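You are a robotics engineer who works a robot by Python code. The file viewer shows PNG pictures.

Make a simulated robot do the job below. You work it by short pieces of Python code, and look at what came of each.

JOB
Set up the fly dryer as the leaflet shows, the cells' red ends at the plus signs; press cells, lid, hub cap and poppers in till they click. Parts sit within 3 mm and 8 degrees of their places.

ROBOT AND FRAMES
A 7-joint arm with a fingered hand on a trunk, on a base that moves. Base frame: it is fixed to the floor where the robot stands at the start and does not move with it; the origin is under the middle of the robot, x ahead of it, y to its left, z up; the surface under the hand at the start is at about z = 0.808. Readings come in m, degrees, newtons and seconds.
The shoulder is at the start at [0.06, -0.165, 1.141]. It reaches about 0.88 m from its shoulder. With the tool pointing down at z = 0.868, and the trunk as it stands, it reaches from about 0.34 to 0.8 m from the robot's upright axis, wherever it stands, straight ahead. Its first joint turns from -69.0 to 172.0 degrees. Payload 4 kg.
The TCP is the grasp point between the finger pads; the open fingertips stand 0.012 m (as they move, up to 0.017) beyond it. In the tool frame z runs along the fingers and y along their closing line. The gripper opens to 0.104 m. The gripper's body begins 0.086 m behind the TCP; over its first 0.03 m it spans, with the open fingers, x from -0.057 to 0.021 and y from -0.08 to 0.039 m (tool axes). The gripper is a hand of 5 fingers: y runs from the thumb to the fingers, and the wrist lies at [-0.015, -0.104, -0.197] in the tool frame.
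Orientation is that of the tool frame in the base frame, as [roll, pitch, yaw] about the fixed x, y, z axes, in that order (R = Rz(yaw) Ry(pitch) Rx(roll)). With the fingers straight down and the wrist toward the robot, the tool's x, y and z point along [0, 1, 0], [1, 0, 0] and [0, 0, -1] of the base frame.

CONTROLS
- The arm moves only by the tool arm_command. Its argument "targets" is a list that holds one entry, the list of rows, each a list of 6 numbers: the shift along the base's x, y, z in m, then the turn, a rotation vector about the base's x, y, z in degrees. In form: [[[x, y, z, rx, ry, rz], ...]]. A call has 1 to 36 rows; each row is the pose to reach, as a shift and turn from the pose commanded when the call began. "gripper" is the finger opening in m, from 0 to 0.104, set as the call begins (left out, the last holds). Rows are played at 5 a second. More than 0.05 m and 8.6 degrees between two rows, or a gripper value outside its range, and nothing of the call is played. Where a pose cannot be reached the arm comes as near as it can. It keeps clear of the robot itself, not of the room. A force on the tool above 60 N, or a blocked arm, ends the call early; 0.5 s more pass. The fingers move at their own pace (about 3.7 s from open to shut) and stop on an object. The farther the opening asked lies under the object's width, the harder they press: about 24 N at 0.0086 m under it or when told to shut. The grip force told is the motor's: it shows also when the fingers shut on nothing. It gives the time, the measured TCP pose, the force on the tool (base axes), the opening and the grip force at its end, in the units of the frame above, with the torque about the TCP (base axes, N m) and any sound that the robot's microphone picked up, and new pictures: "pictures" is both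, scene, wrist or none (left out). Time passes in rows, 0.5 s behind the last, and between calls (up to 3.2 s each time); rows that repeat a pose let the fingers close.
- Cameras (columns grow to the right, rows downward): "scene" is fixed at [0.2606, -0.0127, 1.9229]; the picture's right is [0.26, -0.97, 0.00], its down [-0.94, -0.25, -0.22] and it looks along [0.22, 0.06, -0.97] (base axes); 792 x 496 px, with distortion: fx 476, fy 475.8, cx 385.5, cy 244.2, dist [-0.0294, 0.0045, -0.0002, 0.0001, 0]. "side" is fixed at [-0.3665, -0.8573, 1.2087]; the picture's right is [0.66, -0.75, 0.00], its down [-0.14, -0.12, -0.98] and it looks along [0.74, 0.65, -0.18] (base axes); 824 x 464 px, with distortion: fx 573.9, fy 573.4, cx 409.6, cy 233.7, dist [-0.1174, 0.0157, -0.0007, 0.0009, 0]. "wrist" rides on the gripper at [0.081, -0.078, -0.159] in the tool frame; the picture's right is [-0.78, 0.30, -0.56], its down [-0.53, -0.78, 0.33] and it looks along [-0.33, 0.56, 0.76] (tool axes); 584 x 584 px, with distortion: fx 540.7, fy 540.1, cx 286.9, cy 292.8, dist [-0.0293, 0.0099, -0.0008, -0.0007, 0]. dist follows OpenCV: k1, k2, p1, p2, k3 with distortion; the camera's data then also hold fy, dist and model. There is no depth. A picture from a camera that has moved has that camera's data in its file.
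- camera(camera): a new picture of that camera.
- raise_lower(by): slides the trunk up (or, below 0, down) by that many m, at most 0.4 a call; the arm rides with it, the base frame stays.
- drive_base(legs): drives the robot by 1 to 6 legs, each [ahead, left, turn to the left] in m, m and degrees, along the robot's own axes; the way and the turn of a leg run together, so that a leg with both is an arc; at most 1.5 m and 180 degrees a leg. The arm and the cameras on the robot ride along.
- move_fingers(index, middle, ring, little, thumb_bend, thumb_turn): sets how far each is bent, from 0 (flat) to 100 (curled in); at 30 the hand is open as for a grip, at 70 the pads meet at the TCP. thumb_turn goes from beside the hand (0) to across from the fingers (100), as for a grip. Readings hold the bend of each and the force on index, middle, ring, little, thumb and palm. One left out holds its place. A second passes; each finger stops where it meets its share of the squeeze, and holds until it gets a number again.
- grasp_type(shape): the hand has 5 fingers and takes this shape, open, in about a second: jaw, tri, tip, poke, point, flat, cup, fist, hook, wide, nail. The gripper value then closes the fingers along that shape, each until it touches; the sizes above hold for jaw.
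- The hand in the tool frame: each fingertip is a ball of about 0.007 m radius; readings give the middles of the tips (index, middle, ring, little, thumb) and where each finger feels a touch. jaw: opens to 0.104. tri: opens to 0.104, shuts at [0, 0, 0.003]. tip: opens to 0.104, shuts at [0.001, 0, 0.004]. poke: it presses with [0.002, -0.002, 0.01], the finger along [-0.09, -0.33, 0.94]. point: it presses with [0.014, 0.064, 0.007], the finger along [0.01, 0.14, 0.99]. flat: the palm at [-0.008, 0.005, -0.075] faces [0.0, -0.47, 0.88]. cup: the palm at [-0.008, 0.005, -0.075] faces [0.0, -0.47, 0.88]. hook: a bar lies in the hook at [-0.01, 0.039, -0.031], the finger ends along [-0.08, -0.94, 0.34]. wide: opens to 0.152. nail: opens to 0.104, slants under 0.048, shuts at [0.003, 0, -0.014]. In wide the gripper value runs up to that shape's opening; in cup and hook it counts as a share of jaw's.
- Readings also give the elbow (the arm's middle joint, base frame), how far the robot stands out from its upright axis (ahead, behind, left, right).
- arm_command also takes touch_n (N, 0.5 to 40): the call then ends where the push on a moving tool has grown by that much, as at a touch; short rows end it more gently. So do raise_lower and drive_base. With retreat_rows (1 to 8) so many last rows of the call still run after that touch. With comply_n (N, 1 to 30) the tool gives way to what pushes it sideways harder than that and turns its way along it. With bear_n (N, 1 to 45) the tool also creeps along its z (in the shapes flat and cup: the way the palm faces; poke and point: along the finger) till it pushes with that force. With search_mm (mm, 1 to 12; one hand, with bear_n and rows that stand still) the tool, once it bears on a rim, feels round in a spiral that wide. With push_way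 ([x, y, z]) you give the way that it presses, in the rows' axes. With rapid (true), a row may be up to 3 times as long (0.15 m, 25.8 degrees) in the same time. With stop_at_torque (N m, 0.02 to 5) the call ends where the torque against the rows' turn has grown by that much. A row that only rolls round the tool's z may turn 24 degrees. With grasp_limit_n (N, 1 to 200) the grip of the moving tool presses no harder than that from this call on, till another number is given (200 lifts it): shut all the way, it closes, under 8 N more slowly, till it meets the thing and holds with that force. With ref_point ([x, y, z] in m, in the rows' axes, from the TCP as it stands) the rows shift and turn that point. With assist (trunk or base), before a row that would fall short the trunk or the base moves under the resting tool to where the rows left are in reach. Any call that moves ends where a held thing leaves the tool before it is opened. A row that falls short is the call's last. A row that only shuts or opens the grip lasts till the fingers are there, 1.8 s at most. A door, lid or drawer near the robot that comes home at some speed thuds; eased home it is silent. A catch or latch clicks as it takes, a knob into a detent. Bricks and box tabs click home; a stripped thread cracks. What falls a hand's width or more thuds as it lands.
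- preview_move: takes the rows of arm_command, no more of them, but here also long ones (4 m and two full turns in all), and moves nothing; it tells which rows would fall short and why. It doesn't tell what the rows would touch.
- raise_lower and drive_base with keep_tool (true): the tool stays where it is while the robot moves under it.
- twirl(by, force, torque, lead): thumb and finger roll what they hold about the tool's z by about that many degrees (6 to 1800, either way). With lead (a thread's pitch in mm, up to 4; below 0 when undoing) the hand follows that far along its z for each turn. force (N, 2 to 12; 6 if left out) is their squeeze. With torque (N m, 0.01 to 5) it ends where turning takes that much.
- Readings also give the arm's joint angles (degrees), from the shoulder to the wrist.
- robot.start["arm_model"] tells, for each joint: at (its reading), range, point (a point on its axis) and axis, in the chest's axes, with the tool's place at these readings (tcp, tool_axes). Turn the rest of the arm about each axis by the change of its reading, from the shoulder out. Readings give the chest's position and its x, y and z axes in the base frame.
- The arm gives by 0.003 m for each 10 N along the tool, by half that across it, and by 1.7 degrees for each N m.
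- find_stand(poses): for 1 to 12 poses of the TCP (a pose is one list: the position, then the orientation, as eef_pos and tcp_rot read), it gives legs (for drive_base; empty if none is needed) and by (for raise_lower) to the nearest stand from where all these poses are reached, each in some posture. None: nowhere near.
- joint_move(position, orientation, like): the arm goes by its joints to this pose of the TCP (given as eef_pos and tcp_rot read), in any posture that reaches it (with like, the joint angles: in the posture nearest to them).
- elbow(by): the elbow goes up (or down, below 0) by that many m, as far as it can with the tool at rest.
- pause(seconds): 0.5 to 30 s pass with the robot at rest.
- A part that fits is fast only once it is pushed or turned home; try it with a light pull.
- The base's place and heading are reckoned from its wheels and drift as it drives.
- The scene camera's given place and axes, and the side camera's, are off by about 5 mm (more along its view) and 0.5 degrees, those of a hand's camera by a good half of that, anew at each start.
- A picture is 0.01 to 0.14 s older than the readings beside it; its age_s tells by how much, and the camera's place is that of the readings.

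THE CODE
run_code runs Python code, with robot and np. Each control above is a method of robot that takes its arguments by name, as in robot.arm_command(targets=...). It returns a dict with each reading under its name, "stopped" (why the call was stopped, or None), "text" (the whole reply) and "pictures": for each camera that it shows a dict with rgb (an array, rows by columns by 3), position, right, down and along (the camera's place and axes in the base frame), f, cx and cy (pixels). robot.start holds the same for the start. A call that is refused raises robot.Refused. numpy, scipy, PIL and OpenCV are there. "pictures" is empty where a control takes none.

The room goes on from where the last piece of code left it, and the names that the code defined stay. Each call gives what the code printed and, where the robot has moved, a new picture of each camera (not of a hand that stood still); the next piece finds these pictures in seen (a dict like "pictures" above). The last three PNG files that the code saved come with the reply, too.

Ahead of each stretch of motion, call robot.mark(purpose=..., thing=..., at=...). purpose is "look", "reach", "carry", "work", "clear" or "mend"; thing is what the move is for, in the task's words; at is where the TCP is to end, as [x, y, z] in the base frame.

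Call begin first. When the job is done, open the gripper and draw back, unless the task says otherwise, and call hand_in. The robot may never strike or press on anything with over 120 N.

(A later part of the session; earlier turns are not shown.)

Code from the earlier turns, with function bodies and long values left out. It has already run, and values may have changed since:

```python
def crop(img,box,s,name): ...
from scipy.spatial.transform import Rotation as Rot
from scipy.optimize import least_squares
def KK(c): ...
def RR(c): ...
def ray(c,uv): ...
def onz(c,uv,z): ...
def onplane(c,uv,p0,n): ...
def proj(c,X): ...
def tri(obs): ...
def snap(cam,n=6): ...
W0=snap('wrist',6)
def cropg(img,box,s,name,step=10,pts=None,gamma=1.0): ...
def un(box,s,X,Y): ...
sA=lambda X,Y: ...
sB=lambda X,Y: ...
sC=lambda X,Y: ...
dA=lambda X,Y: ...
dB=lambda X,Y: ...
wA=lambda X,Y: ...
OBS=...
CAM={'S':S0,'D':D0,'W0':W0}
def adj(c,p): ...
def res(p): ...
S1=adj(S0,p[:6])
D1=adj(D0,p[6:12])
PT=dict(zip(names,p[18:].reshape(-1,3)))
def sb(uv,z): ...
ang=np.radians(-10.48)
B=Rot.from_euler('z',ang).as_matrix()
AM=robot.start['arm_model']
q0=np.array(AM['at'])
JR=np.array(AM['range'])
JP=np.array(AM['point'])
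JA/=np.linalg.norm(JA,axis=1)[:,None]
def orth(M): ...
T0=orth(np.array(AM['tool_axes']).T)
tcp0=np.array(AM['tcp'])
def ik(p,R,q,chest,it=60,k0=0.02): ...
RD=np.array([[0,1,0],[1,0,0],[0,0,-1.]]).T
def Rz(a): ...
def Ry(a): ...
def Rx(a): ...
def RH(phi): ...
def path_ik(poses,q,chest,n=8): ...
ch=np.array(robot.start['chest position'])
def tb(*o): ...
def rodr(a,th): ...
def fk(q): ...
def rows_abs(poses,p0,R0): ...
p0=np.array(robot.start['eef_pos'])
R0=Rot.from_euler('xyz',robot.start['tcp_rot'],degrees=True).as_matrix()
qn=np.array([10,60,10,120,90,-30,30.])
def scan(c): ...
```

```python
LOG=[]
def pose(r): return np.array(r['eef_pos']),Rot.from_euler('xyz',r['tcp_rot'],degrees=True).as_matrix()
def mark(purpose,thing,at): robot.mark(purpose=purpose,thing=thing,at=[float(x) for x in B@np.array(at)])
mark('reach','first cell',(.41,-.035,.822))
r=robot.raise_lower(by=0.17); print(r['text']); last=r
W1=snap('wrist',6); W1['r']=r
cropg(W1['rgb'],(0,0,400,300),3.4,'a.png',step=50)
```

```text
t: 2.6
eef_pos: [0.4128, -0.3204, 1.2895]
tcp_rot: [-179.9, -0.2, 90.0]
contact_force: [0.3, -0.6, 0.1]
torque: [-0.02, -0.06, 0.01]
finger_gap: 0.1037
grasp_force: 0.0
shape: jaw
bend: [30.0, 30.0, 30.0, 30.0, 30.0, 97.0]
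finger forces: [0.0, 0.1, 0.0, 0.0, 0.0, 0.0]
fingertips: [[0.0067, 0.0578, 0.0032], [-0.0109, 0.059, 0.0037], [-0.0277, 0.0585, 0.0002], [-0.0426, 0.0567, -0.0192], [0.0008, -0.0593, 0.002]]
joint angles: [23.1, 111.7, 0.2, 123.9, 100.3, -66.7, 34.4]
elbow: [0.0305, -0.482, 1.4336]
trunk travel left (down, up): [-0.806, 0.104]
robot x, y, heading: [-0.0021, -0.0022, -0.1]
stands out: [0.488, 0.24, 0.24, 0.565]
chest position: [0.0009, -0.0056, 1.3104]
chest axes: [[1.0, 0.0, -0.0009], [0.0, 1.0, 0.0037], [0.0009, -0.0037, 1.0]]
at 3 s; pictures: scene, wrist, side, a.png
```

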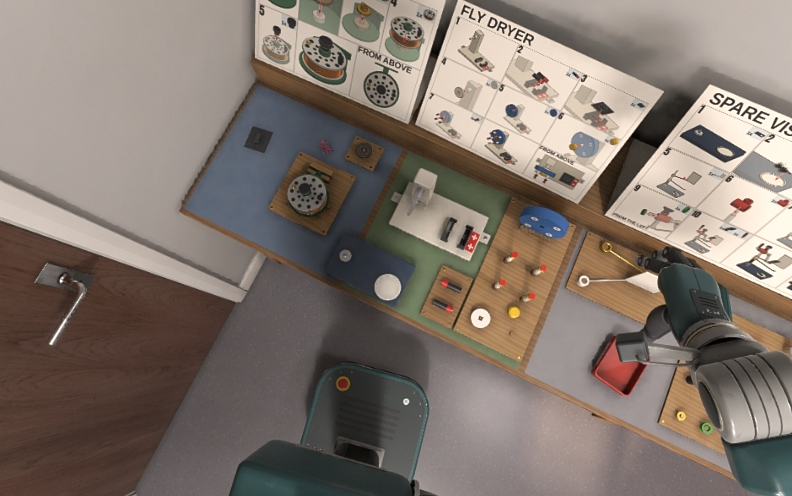

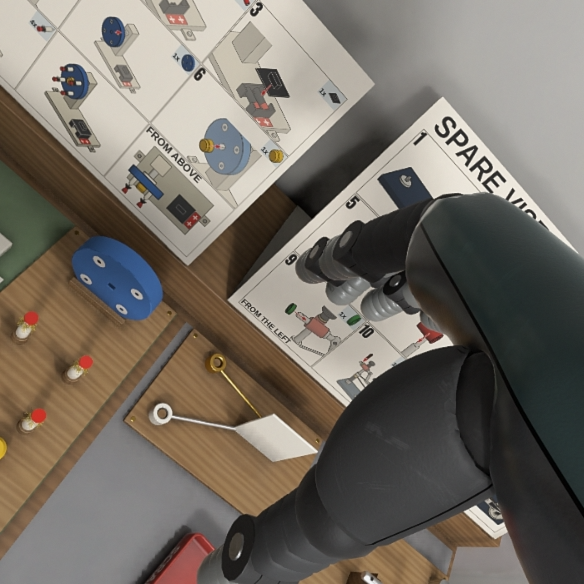

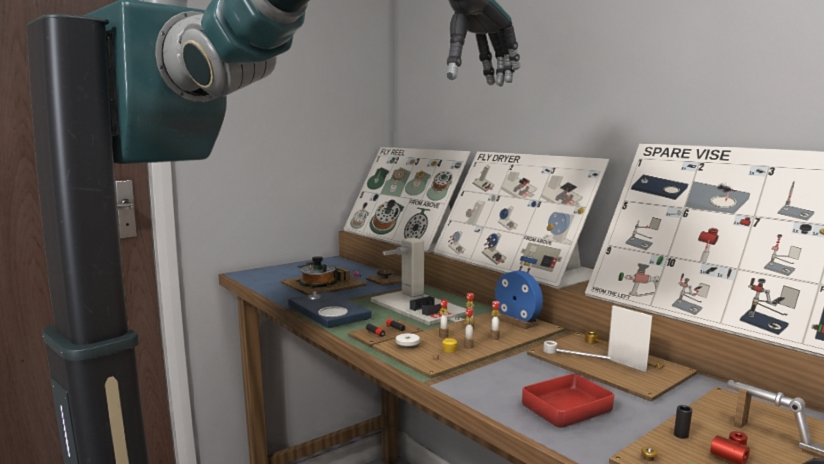

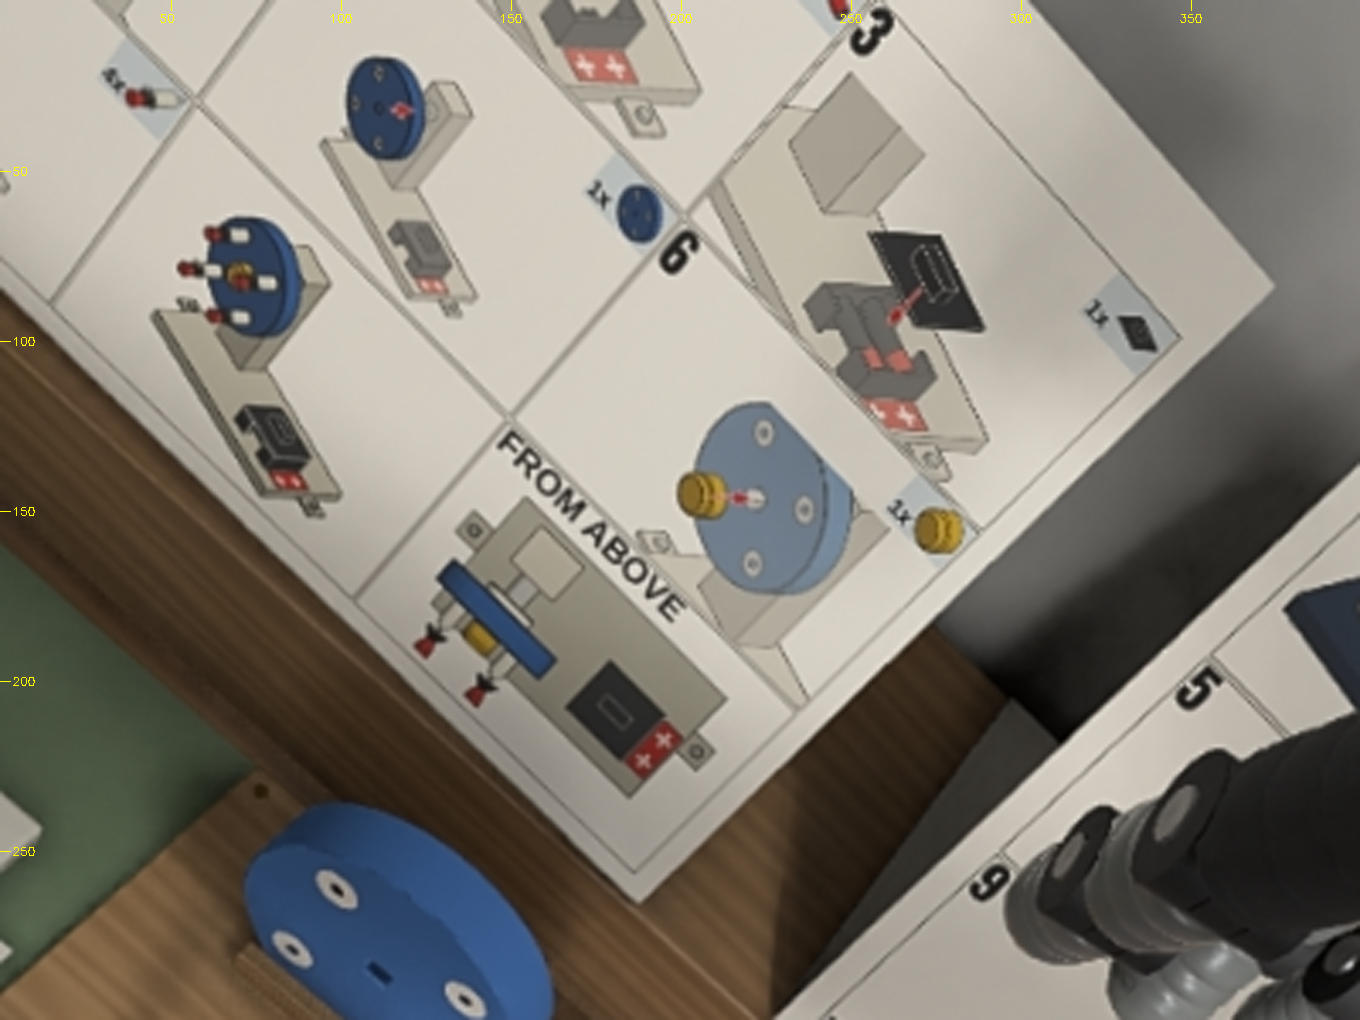

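```python
ch=np.array(last['chest position'])
qa=np.array(last['joint angles'])
qb,e,el=ik(B@np.array([.415,-.035,.93]),B@RD,[-5,50,-30,120,0,-70,55],ch,it=40,k0=0.005); print(qb,e,B.T@el)
for s in np.linspace(0,1,11):
    p,R,pts,_=fk(qa+(qb-qa)*s); print(B.T@(p+ch),B.T@R[:,2],B.T@(pts[3]+ch))
```

```text
[  5.5748  32.4094 -36.7346 131.9912  -0.6308 -93.0123  55.7021] 1.5074048992053853e-07 [ 0.1646 -0.3151  1.0211]
[ 0.4618 -0.2372  1.2924] [ 0.0016 -0.0062 -1.    ] [ 0.1159 -0.4686  1.4356]
[ 0.4748 -0.2491  1.2397] [-0.0349 -0.0289 -0.999 ] [ 0.1388 -0.4794  1.3937]
[ 0.4832 -0.2525  1.1864] [-0.0658 -0.0505 -0.9965] [ 0.1584 -0.4841  1.3491]
[ 0.487  -0.2476  1.1342] [-0.0893 -0.0698 -0.9936] [ 0.1742 -0.4825  1.3029]
[ 0.4864 -0.2346  1.0848] [-0.1039 -0.0851 -0.9909] [ 0.1857 -0.4748  1.256 ]
[ 0.4818 -0.2141  1.0401] [-0.1088 -0.0946 -0.9895] [ 0.1928 -0.461   1.2097]
[ 0.4735 -0.1868  1.0015] [-0.1039 -0.0964 -0.9899] [ 0.1954 -0.4415  1.1648]
[ 0.462  -0.1537  0.9702] [-0.0895 -0.0888 -0.992 ] [ 0.1936 -0.4166  1.1226]
[ 0.448  -0.1164  0.9474] [-0.0667 -0.0705 -0.9953] [ 0.1877 -0.3869  1.084 ]
[ 0.4321 -0.0762  0.9339] [-0.0364 -0.0409 -0.9985] [ 0.1778 -0.3528  1.0499]
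[ 0.415 -0.035  0.93 ] [ 0.  0. -1.] [ 0.1646 -0.3151  1.0211]
at 3 s; pictures: none, as the robot has not moved
```

```python
def eul(Rb): return [float(x) for x in Rot.from_matrix(B@Rb).as_euler('xyz',degrees=True)]
r=robot.grasp_type(shape='tip'); print(r['fingertips'],r['bend'])
r=robot.joint_move(position=[float(x) for x in B@np.array([.415,-.035,.93])],orientation=eul(RD),like=[float(x) for x in qb]); print(r['text']); last=r
W2=snap('wrist',6); W2['r']=r
cropg(W2['rgb'],(0,0,584,584),2,'a.png',step=50,gamma=.7)
```

```text
[[0.001, 0.0583, 0.0032], [-0.0093, -0.0023, -0.0427], [-0.025, -0.0082, -0.0503], [-0.0372, -0.0079, -0.0561], [0.0008, -0.0593, 0.002]] [31.0, 90.0, 92.0, 92.0, 30.0, 97.0]
t: 7.4
eef_pos: [0.4019, -0.1095, 0.9306]
tcp_rot: [-179.9, -0.1, 79.6]
contact_force: [0.7, -0.1, -0.5]
torque: [0.02, 0.02, 0.01]
finger_gap: 0.104
grasp_force: 0.0
shape: tip
bend: [30.0, 93.0, 95.0, 96.0, 30.0, 97.0]
finger forces: [0.1, 0.0, 0.0, 0.0, 0.0, 0.0]
fingertips: [[0.0005, 0.058, 0.0019], [-0.009, -0.0027, -0.0466], [-0.0241, -0.0063, -0.0544], [-0.0363, -0.0085, -0.0617], [-0.0001, -0.0597, 0.0015]]
joint angles: [4.3, 31.4, -35.5, 132.2, -1.6, -93.0, 54.1]
elbow: [0.1015, -0.3324, 1.0169]
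trunk travel left (down, up): [-0.806, 0.104]
robot x, y, heading: [-0.0021, -0.0022, -0.1]
stands out: [0.469, 0.24, 0.24, 0.411]
chest position: [0.0016, -0.0027, 1.3113]
chest axes: [[1.0, 0.0, -0.0012], [0.0, 1.0, 0.0022], [0.0012, -0.0022, 1.0]]
at 7 s; pictures: scene, wrist, side, a.png
```

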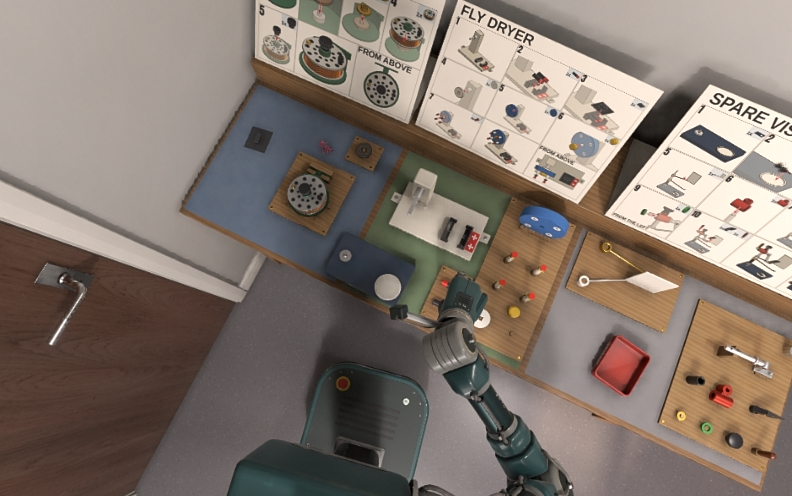

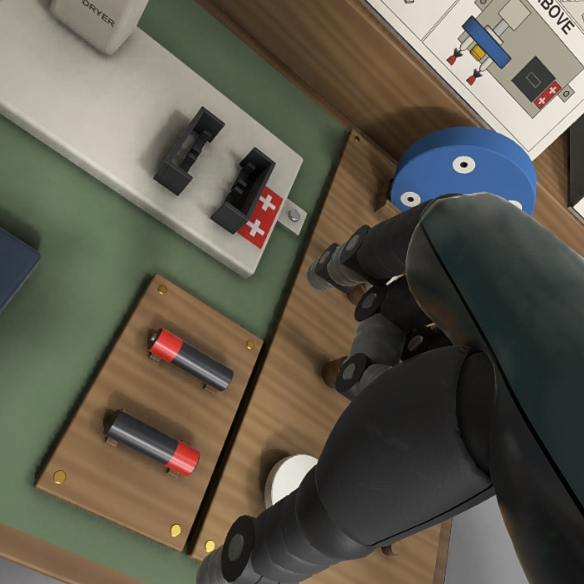

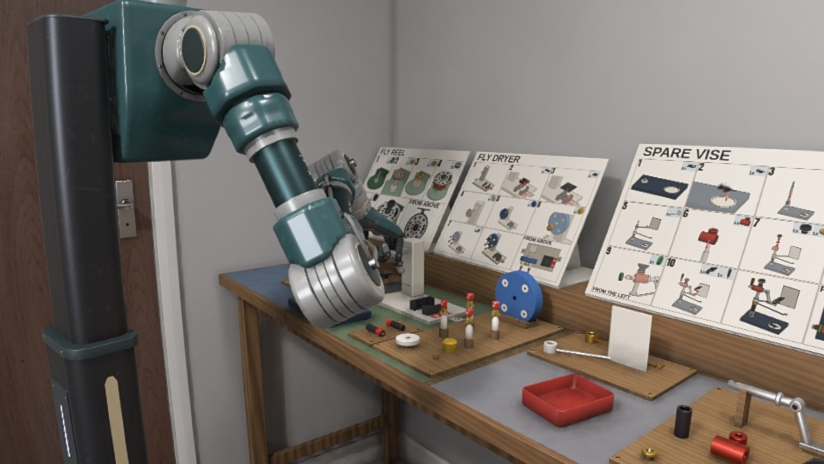

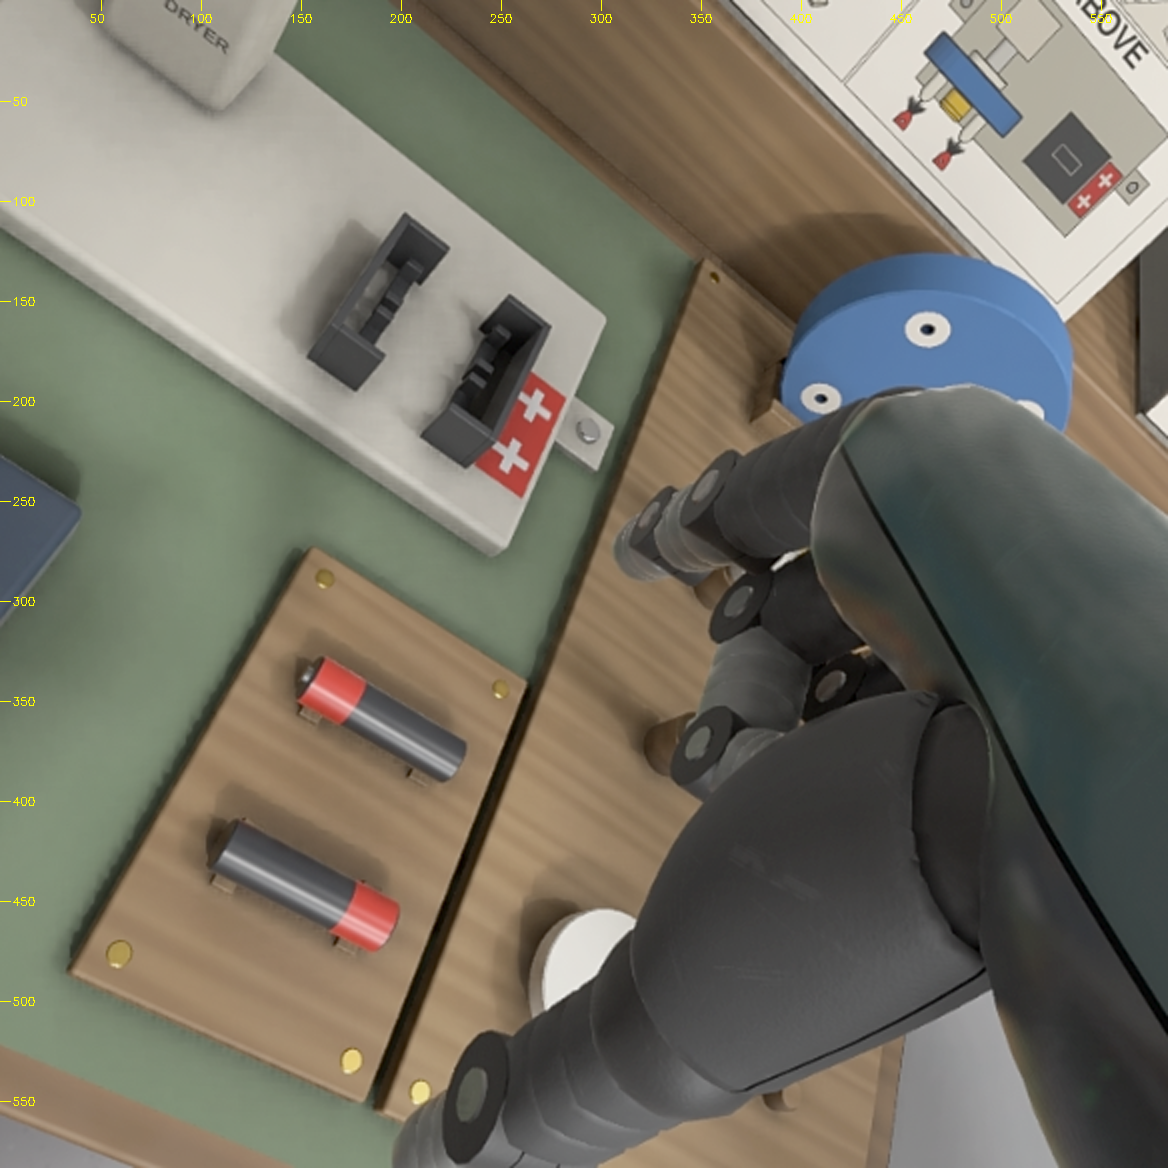

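```python
cropg(W2['rgb'],(145,95,315,285),7,'a.png',gamma=.55)
cropg(W2['rgb'],(25,265,275,565),4.5,'b.png',gamma=.7,step=20)
cropg(W2['rgb'],(340,0,584,220),5,'c.png',gamma=.8,step=20)
print(W2['position'],robot.camera(camera='wrist')['pictures']['wrist']['position'])
```

```text
[ 0.3405 -0.0174  1.0911] [ 0.3405 -0.0174  1.0911]
at 7 s; pictures: a.png, b.png, c.png
```

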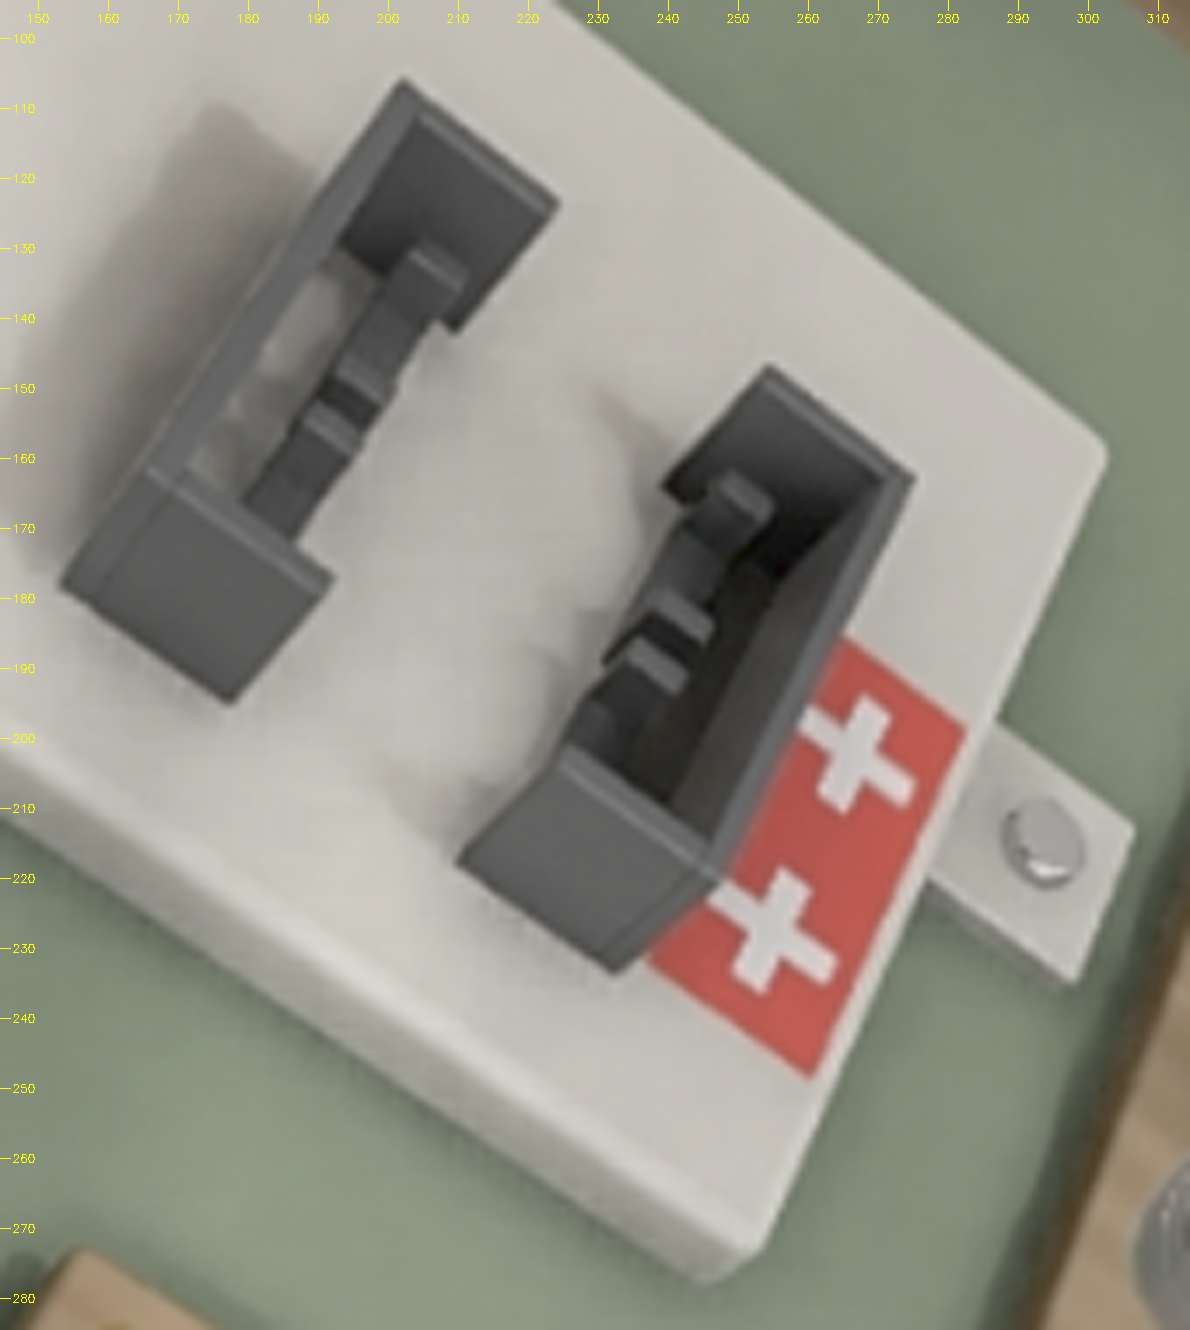

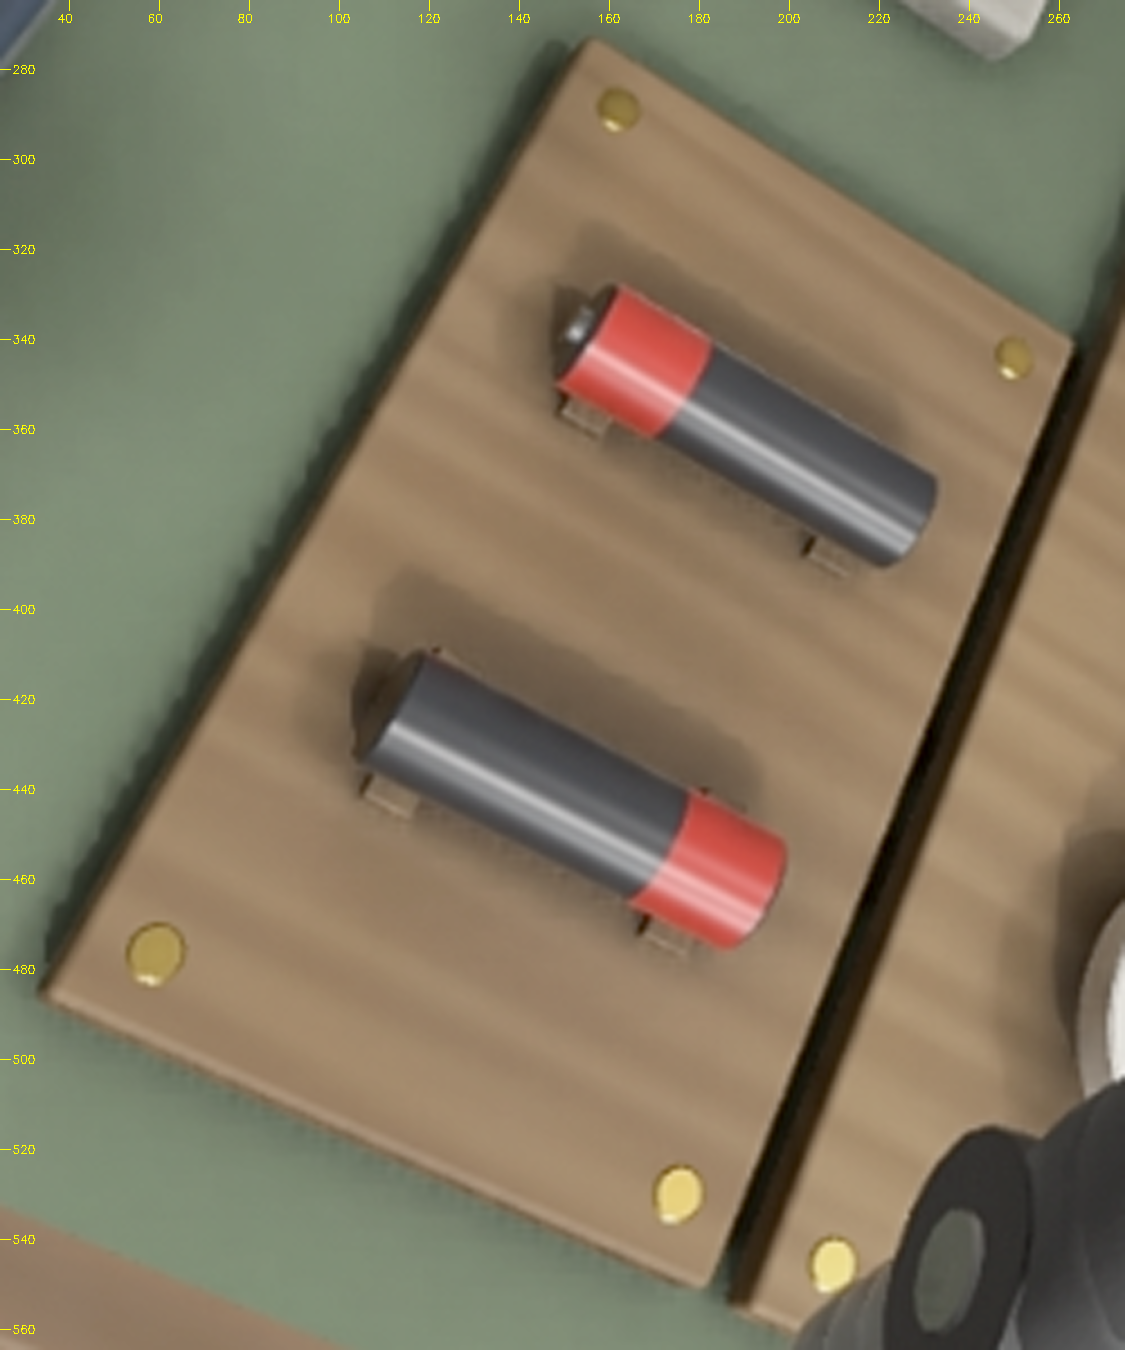

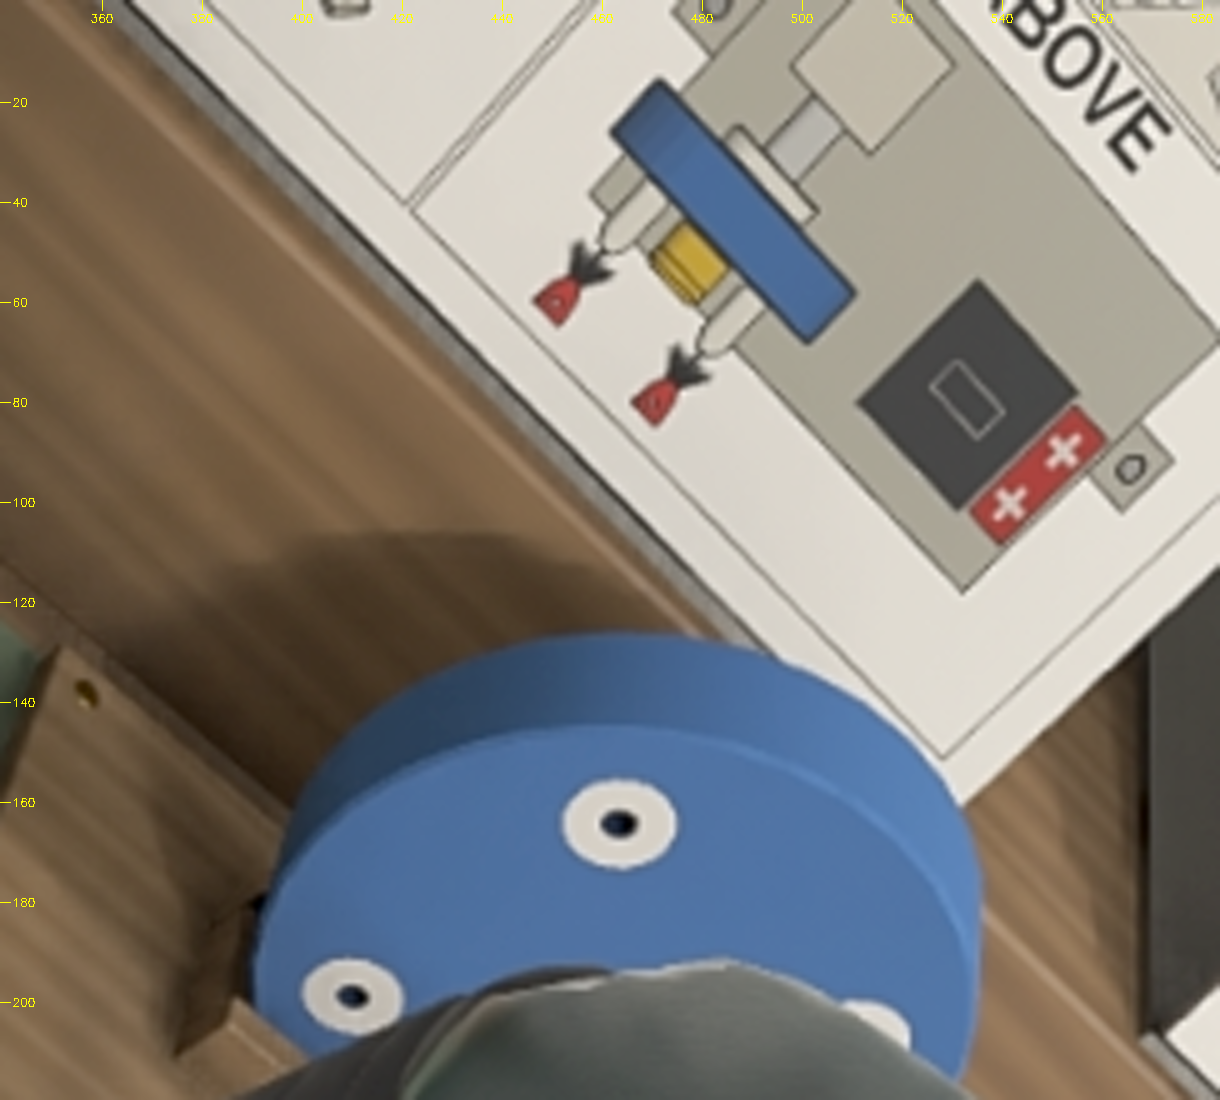

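```python
a2=lambda X,Y: un((145,95),7,X,Y); b2=lambda X,Y: un((25,265),4.5,X,Y); c2=lambda X,Y: un((340,0),5,X,Y); a1=lambda X,Y: un((0,0),3.4,X,Y)
def add(view,**kw):
    for k,v in kw.items(): OBS.setdefault(k,{})[view]=v
CAM['W1']=W1;CAM['W2']=W2
add('W2',plusN=a2(776,930),plusF=a2(854,755),screwR=a2(1045,840),c_fl=b2(618,108),c_fr=b2(1013,357),c_nl=b2(156,953),c_nr=b2(679,1193),b_nl=b2(833,1263),b_fl=c2(87,693),h_ul=c2(619.5,823.5),h_ll=c2(352,996),
 k_fl=a2(403,78),k_fl2=a2(561,203),k_fr2=a2(768,364),k_fr=a2(918,478),k_nr=a2(722,883),k_nr2=a2(556,762),k_nl2=a2(326,589),k_nl=a2(146,470),kb_nl=a2(58,585),kb_nl2=a2(230,706),kb_nr2=a2(454,861),kb_nr=a2(613,976))
add('W1',h_ul=a1(337,889),h_ll=a1(292,949),h_ur=a1(465,1000),h_c=a1(378,973),b_fl=a1(261,791),leaf=a1(640,904))
add('S',plusF=sA(893,773),c_fl=sB(308,127),c_nl=sB(129,521),b_nl=sB(427,661),k_fl=sA(655,570),k_fl2=sA(725,598),k_fr2=sA(815,648),k_fr=sA(888,677))
add('D',c_fl=dA(386,906),k_nl=dA(500,707),k_fl=dA(694,663),kb_nl=dA(500,786),kb_nl2=dA(551,807),kb_nr2=dA(622,837),kb_nr=dA(672,855),k_nr2=dA(620,751),k_fl2=dA(745,679))
for k in('pl_nl','pl_nr','pl_fr','tw_nr','leaf'): OBS.pop(k,None)
def pj(Rm,o,c,X):
    Y=(X-o)@Rm.T; x=Y[:,0]/Y[:,2];y=Y[:,1]/Y[:,2];k1,k2,p1,p2,k3=c['dist'];r2=x*x+y*y;f=1+k1*r2+k2*r2*r2
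    return np.c_[c['f']*(x*f+2*p1*x*y+p2*(r2+2*x*x))+c['cx'],c['fy']*(y*f+p1*(r2+2*y*y)+2*p2*x*y)+c['cy']]
def mount(c,m):
    R=RR(c); return adj(c,np.r_[R.T@m[:3],R.T@m[3:]])
def bundle(verbose=True):
    global PT,CC,MNT
    names=[k for k in OBS if len(OBS[k])>1]; views=list(CAM)
    X0=np.array([tri([(CAM[c],np.array(uv)) for c,uv in OBS[k].items()])[0] for k in names])
    idx={v:[i for i,k in enumerate(names) if v in OBS[k]] for v in views}
    uv={v:np.array([OBS[names[i]][v] for i in idx[v]]) for v in views}
    nv=len(views)
    def cams(p):
        return {v:adj(mount(CAM[v],p[:6]) if v[0]=='W' else CAM[v],p[6+6*j:12+6*j]) for j,v in enumerate(views)}
    def res(p):
        cs=cams(p);X=p[6+6*nv:].reshape(-1,3);r=[p[:3]/.002,p[3:6]/.004]
        for j,v in enumerate(views):
            q=p[6+6*j:12+6*j]
            r+=[q[:3]/.0003,q[3:]/.0012] if v[0]=='W' else [q[:3]/.005,q[3:]/.007]
            if idx[v]: r.append(((pj(RR(cs[v]),cs[v]['position'],cs[v],X[idx[v]])-uv[v])/(0.35 if v[0]=='W' else .3)).ravel())
        return np.concatenate(r)
    sol=least_squares(res,np.r_[np.zeros(6+6*nv),X0.ravel()],x_scale=.001,loss='soft_l1')
    p=sol.x;CC=cams(p);MNT=p[:6];PT=dict(zip(names,p[6+6*nv:].reshape(-1,3)))
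    cov=np.linalg.inv(sol.jac.T@sol.jac)
    print('cost',sol.cost,'mount',MNT,'sd',np.sqrt(np.diag(cov))[:6])
    if verbose:
        for j,v in enumerate(views): print(v,p[6+6*j:12+6*j])
        for k in names: print(k,B.T@PT[k],{v:np.round(proj(CC[v],PT[k])[0]-u,1).tolist() for v,u in OBS[k].items() if np.abs(proj(CC[v],PT[k])[0]-u).max()>.6})
bundle()
```

```text
cost 13.191368990098127 mount [ 0.0001 -0.0004  0.0006  0.0033 -0.0017  0.0056] sd [0.0018 0.0018 0.0019 0.0036 0.0025 0.0026]
S [-0.0011 -0.0005  0.0014  0.0041 -0.0012 -0.0027]
D [-0.0007 -0.0018  0.0002 -0.0004 -0.0042 -0.0046]
W0 [-0.     -0.0001  0.     -0.0003  0.0001 -0.0005]
W1 [ 0.0001  0.0001  0.      0.0014 -0.0006  0.0006]
W2 [-0.0001 -0.     -0.     -0.0002  0.0003 -0.0002]
h_ul [ 0.6695 -0.1362  0.8941] {}
h_ur [ 0.6691 -0.1901  0.8943] {}
h_ll [ 0.6695 -0.1361  0.8401] {}
h_lr [ 0.6694 -0.1897  0.8401] {}
h_c [ 0.6695 -0.1634  0.8679] {}
p1 [ 0.576  -0.1281  0.8853] {}
p2 [ 0.5758 -0.1978  0.8856] {}
p3 [ 0.5069 -0.1276  0.8855] {}
p4 [ 0.5064 -0.1976  0.8853] {}
cap [ 0.4685 -0.1869  0.831 ] {}
spc [ 0.4224 -0.1226  0.8277] {}
b_fl [ 0.7235 -0.0865  0.8124] {}
b_fr [ 0.7232 -0.2398  0.8119] {}
b_nr [ 0.3803 -0.2386  0.8114] {}
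c_fr [ 0.4942 -0.0647  0.8121] {}
c_nr [ 0.3805 -0.0645  0.8127] {}
v_nl [ 0.5846 -0.2855  0.8111] {}
v_fl [ 0.7238 -0.286   0.8113] {}
screwR [ 0.607  -0.06    0.8101] {}
shaft [0.5463 0.1212 0.9292] {}
plusN [ 0.5696 -0.0354  0.817 ] {}
ring [ 0.6062 -0.3075  0.8276] {}
plusF [ 0.5953 -0.0355  0.8158] {}
c_fl [ 0.4942 -0.0008  0.8129] {}
c_nl [ 0.3815 -0.0016  0.8063] {}
b_nl [ 0.3804 -0.0854  0.8126] {}
k_fl [0.6111 0.0368 0.8362] {}
k_fl2 [0.6109 0.0188 0.8361] {}
k_fr2 [ 0.6088 -0.0052  0.838 ] {}
k_fr [ 0.61   -0.0236  0.837 ] {}
k_nr2 [ 0.5543 -0.0052  0.8364] {}
k_nl [0.5547 0.0368 0.8359] {}
kb_nl [0.554  0.0371 0.8172] {}
kb_nl2 [0.5541 0.0191 0.817 ] {}
kb_nr2 [ 0.5545 -0.0051  0.8165] {}
kb_nr [ 0.5535 -0.0229  0.8173] {}
at 7 s; pictures: none, as the robot has not moved
```

```python
OBS['c_nl'].pop('S')
def sph(c,X,r,n=24):
    d=X-c['position'];d/=np.linalg.norm(d);a=np.cross(d,[0,0,1.]);a/=np.linalg.norm(a);b=np.cross(d,a)
    return proj(c,[X+r*(np.cos(t)*a+np.sin(t)*b) for t in np.linspace(0,2*np.pi,n,endpoint=False)])
def circ(Xb,nb,r,n=24):
    nb=np.array(nb,float);nb/=np.linalg.norm(nb);a=np.cross(nb,[0.3,0.5,.8]);a/=np.linalg.norm(a);b=np.cross(nb,a)
    return np.array([B@(np.array(Xb)+r*(np.cos(t)*a+np.sin(t)*b)) for t in np.linspace(0,2*np.pi,n,endpoint=False)])
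p,R=pose(last)
print('cam in tool',R.T@(W2['position']-p),RR(W2)@R)
for w in(W1,): 
    pp,RRw=pose(w['r']);print(RRw.T@(w['position']-pp),RR(w)@RRw)
tips=[p+R@np.array(t) for t in last['fingertips']]
cropg(W2['rgb'],(290,220,390,310),10,'a.png',gamma=.6,pts=sph(CC['W2'],tips[0],.007))
c=CC['W2']
wb=lambda c,uv,z: B.T@onz(c,uv,z)
for nm,pp in(('near up',[(440,658),(685,790)]),('near lo',[(372,768),(628,899)]),('far up',[(715,345),(930,474)]),('far lo',[(660,436),(875,564)]),('nub',[(575,322)])):
    print(nm,[wb(c,b2(*x),.8195) for x in pp])
pts=[]
for u in(.412,.462):
    for v in(-.008,-.058): pts+=list(proj(c,circ((u,v,.8195),(0,1,0),.007)))
cropg(W2['rgb'],(85,310,255,490),7,'b.png',gamma=.6,pts=pts)
for x in[(425,248),(465,280),(350,360),(390,392),(318,408),(360,442),(730,476),(770,508),(665,592),(712,625),(640,640),(686,678)]: print(x,wb(c,a2(*x),.823))
```

```text
cam in tool [ 0.0798 -0.0773 -0.1602] [[-0.7766  0.2937 -0.5573]
 [-0.5337 -0.7768  0.3342]
 [-0.3348  0.557   0.7601]]
[ 0.0803 -0.0791 -0.161 ] [[-0.7756  0.2938 -0.5587]
 [-0.534  -0.7772  0.3327]
 [-0.3365  0.5564  0.7597]]
near up [array([ 0.4192, -0.0115,  0.8195]), array([ 0.4187, -0.0439,  0.8195])]
near lo [array([ 0.4053, -0.0103,  0.8195]), array([ 0.405 , -0.0429,  0.8195])]
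far up [array([ 0.4693, -0.0242,  0.8195]), array([ 0.4691, -0.0571,  0.8195])]
far lo [array([ 0.4552, -0.023 ,  0.8195]), array([ 0.4546, -0.0549,  0.8195])]
nub [array([ 0.4624, -0.0074,  0.8195])]
(425, 248) [0.6085 0.0262 0.823 ]
(465, 280) [0.6084 0.0215 0.823 ]
(350, 360) [0.591  0.0266 0.823 ]
(390, 392) [0.5907 0.022  0.823 ]
(318, 408) [0.5837 0.0267 0.823 ]
(360, 442) [0.5834 0.0219 0.823 ]
(730, 476) [ 0.6088 -0.01    0.823 ]
(770, 508) [ 0.6086 -0.015   0.823 ]
(665, 592) [ 0.591  -0.0096  0.823 ]
(712, 625) [ 0.5912 -0.0151  0.823 ]
(640, 640) [ 0.5841 -0.0096  0.823 ]
(686, 678) [ 0.5837 -0.0152  0.823 ]
at 7 s; pictures: a.png, b.png
```

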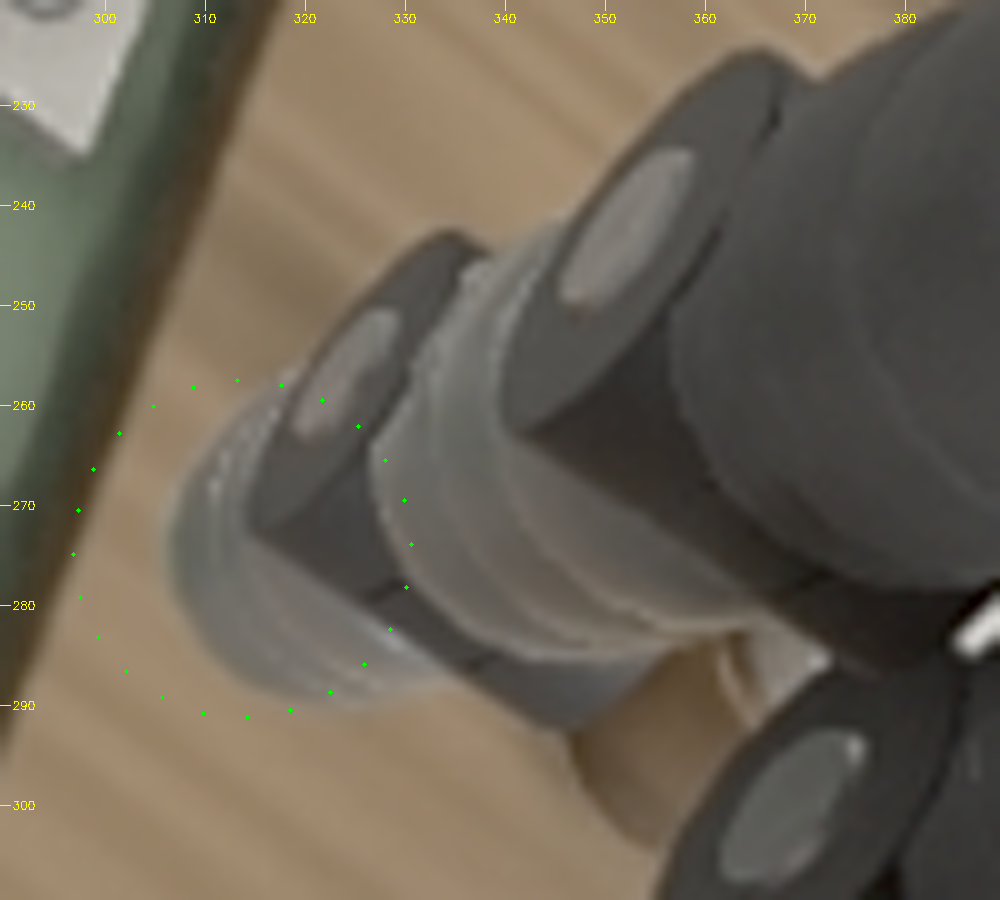

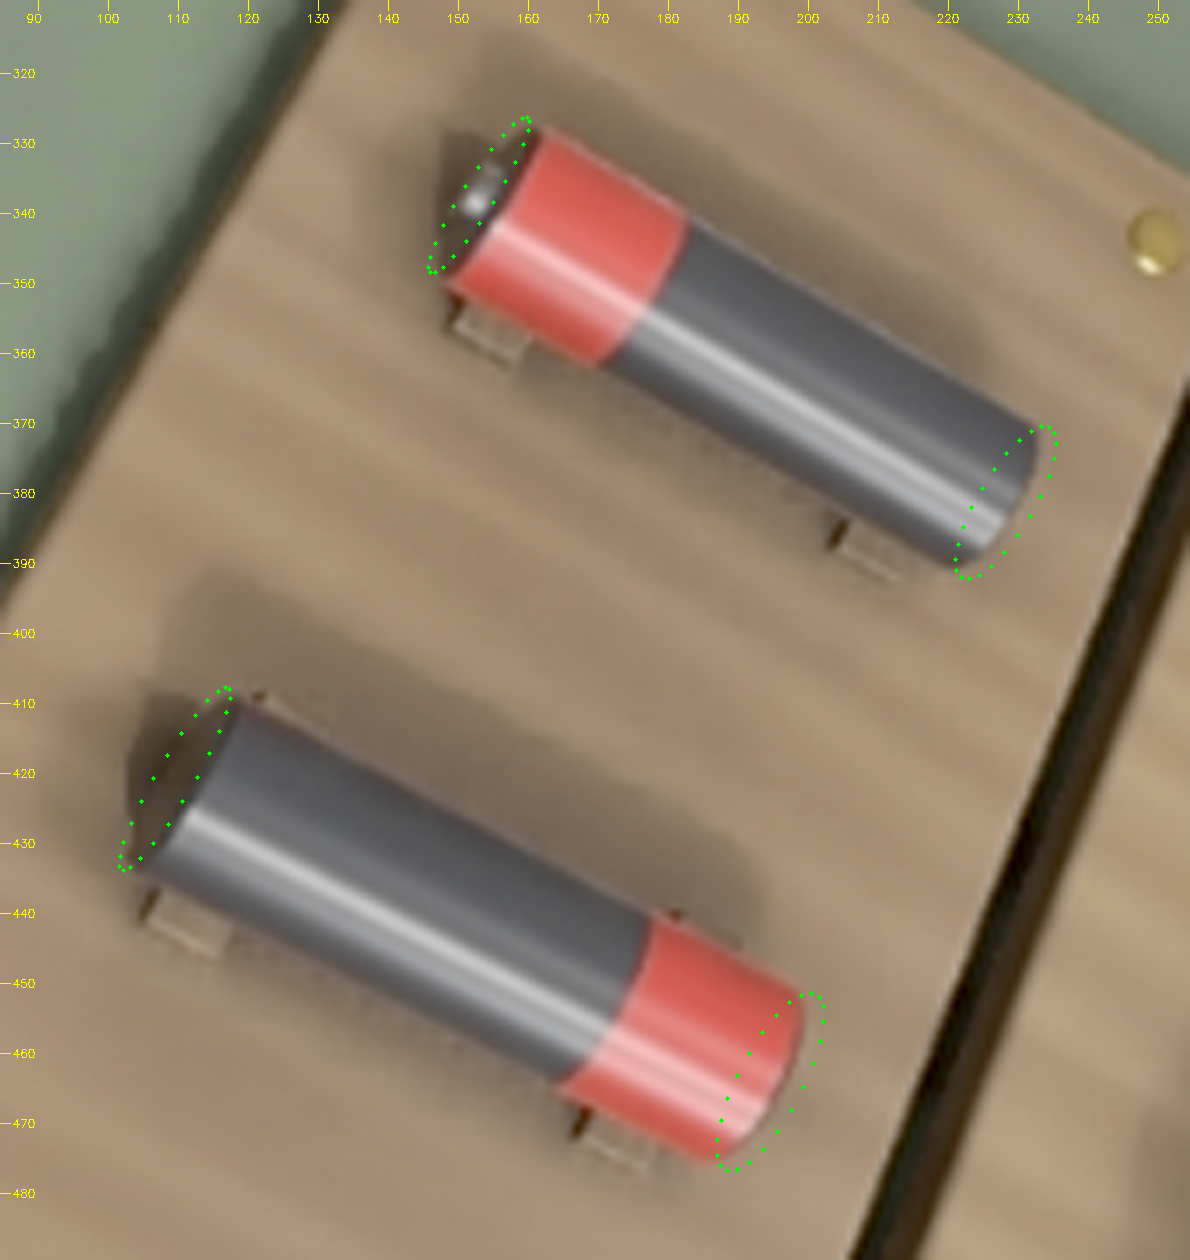

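```python
from scipy.ndimage import gaussian_filter1d
CMD=[np.array([.415,-.035,.93]),RD.copy()]
def bpose(r):
    p,R=pose(r); return B.T@p,B.T@R
def show(r,extra=()):
    p,R=bpose(r)
    print('t',r['t'],'p',p,'dp',p-CMD[0],'dR',np.round(np.degrees(Rot.from_matrix(R@CMD[1].T).as_rotvec()),1),'F',np.round(B.T@np.array(r['contact_force']),1),'T',np.round(B.T@np.array(r['torque']),2),'gap',r['finger_gap'],'gf',r['grasp_force'],'stopped',r['stopped'])
    print('  q',r['joint angles'],'elbow',B.T@np.array(r['elbow']),'tips',r['fingertips'][0],r['fingertips'][1],r['fingertips'][4],'ff',r['finger forces'],'bend',r['bend'])
    std=('t:','eef_pos','tcp_rot','contact_force:','torque','finger_gap','grasp_force','shape','bend','finger forces','fingertips:','joint angles','elbow','trunk travel','robot x','stands out','chest')
    for l in r['text'].split('\n'):
        if not l.startswith(std): print('  >',l)
def plan(wps,vl=0.04,va=7.5,start=None,round_=0.6):
    p0,R0=start or CMD; P=[np.array(p0)];Q=[Rot.from_matrix(R0).as_quat()]
    for w in wps:
        p1,R1=np.array(w[0],float),w[1]; l=w[2] if len(w)>2 else vl
        rv=Rot.from_matrix(R1@R0.T).as_rotvec()
        n=max(2,int(np.ceil(20*max(np.linalg.norm(p1-p0)/l,np.degrees(np.linalg.norm(rv))/va))))
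        for s in np.linspace(0,1,n+1)[1:]:
            P.append(p0+(p1-p0)*s); q=Rot.from_matrix(Rot.from_rotvec(rv*s).as_matrix()@R0).as_quat(); Q.append(q if q@Q[-1]>0 else -q)
        p0,R0=p1,R1
    sg=20*round_; pad=int(2*sg)
    A=np.c_[P,Q]; A=np.r_[[A[0]]*pad,A,[A[-1]]*pad] if pad else A
    if pad: A2=gaussian_filter1d(A,sg,axis=0,mode='nearest',truncate=2.0)
    else: A2=A
    n=int(np.ceil((len(A)-1)/20)); ii=np.linspace(0,len(A)-1,n+1)[1:].round().astype(int)
    out=[(A2[i,:3],Rot.from_quat(A2[i,3:]).as_matrix()) for i in ii]; out[-1]=(p1,R1); return out
def torows(ps): return [list(map(float,np.r_[B@(p-CMD[0]),np.degrees(B@Rot.from_matrix(R@CMD[1].T).as_rotvec())])) for p,R in ps]
def play(ps,quiet=False,**kw):
    global last
    for i in range(0,len(ps),36):
        part=ps[i:i+36]
        r=robot.arm_command(targets=[torows(part)],**kw); last=r; LOG.append(r)
        CMD[0],CMD[1]=np.array(part[-1][0]),part[-1][1]
        if not quiet: show(r)
        if r['stopped'] or 'bear_n' in kw or 'comply_n' in kw or np.linalg.norm(bpose(r)[0]-CMD[0])>.004:
            CMD[0]=bpose(r)[0]
            if np.degrees(Rot.from_matrix(bpose(r)[1]@CMD[1].T).magnitude())>1.5: CMD[1]=bpose(r)[1]
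            print('  (resynced)'); break
    return r
def go(wps,vl=0.04,va=7.5,round_=0.6,**kw): return play(plan(wps,vl,va,round_=round_),**kw)
def prev(wps,**kw):
    ps=plan(wps,**kw); k=int(np.ceil(len(ps)/36)); ps=ps[::-1][::k][::-1]
    print(len(ps),robot.preview_move(targets=[torows(ps)])['text'])
def wsnap(name,n=4):
    w=snap('wrist',n); w['r']=last; w['cmd']=(CMD[0].copy(),CMD[1].copy()); VW[name]=w; return w
VW={'W0':W0,'W1':W1,'W2':W2}
print(W1['position']-W0['position'],np.degrees(Rot.from_matrix(RR(W1).T@RR(W0)).as_rotvec()))
r=go([((.412,-.0332,.85),RD)],vl=.015,gripper=0.03)
w=wsnap('W3')
cropg(w['rgb'],(0,0,584,584),2,'a.png',step=50,gamma=.7)
```

```text
[-0.001  -0.0008  0.1707] [ 0.0096  0.0622 -0.1362]
t 9.2 p [ 0.4113 -0.0337  0.8503] dp [-0.0007 -0.0005  0.0003] dR [0.1 0.2 0.1] F [-0.6  0.2  0. ] T [ 0.02 -0.01  0.01] gap 0.0296 gf 0.1 stopped None
  q [-1.4, 30.9, -37.9, 121.7, -7.7, -79.1, 57.5] elbow [ 0.1267 -0.3126  1.0135] tips [0.001, 0.0209, 0.0021] [-0.0083, -0.0042, -0.047] [0.0001, -0.021, 0.0029] ff [0.0, 0.0, 0.0, 0.0, 0.0, 0.1] bend [60.0, 93.0, 95.0, 96.0, 59.0, 100.0]
  > joints allow a turn about the tool's z of: [80.0, -270.0]
at 9 s; pictures: scene, wrist, side, a.png
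```

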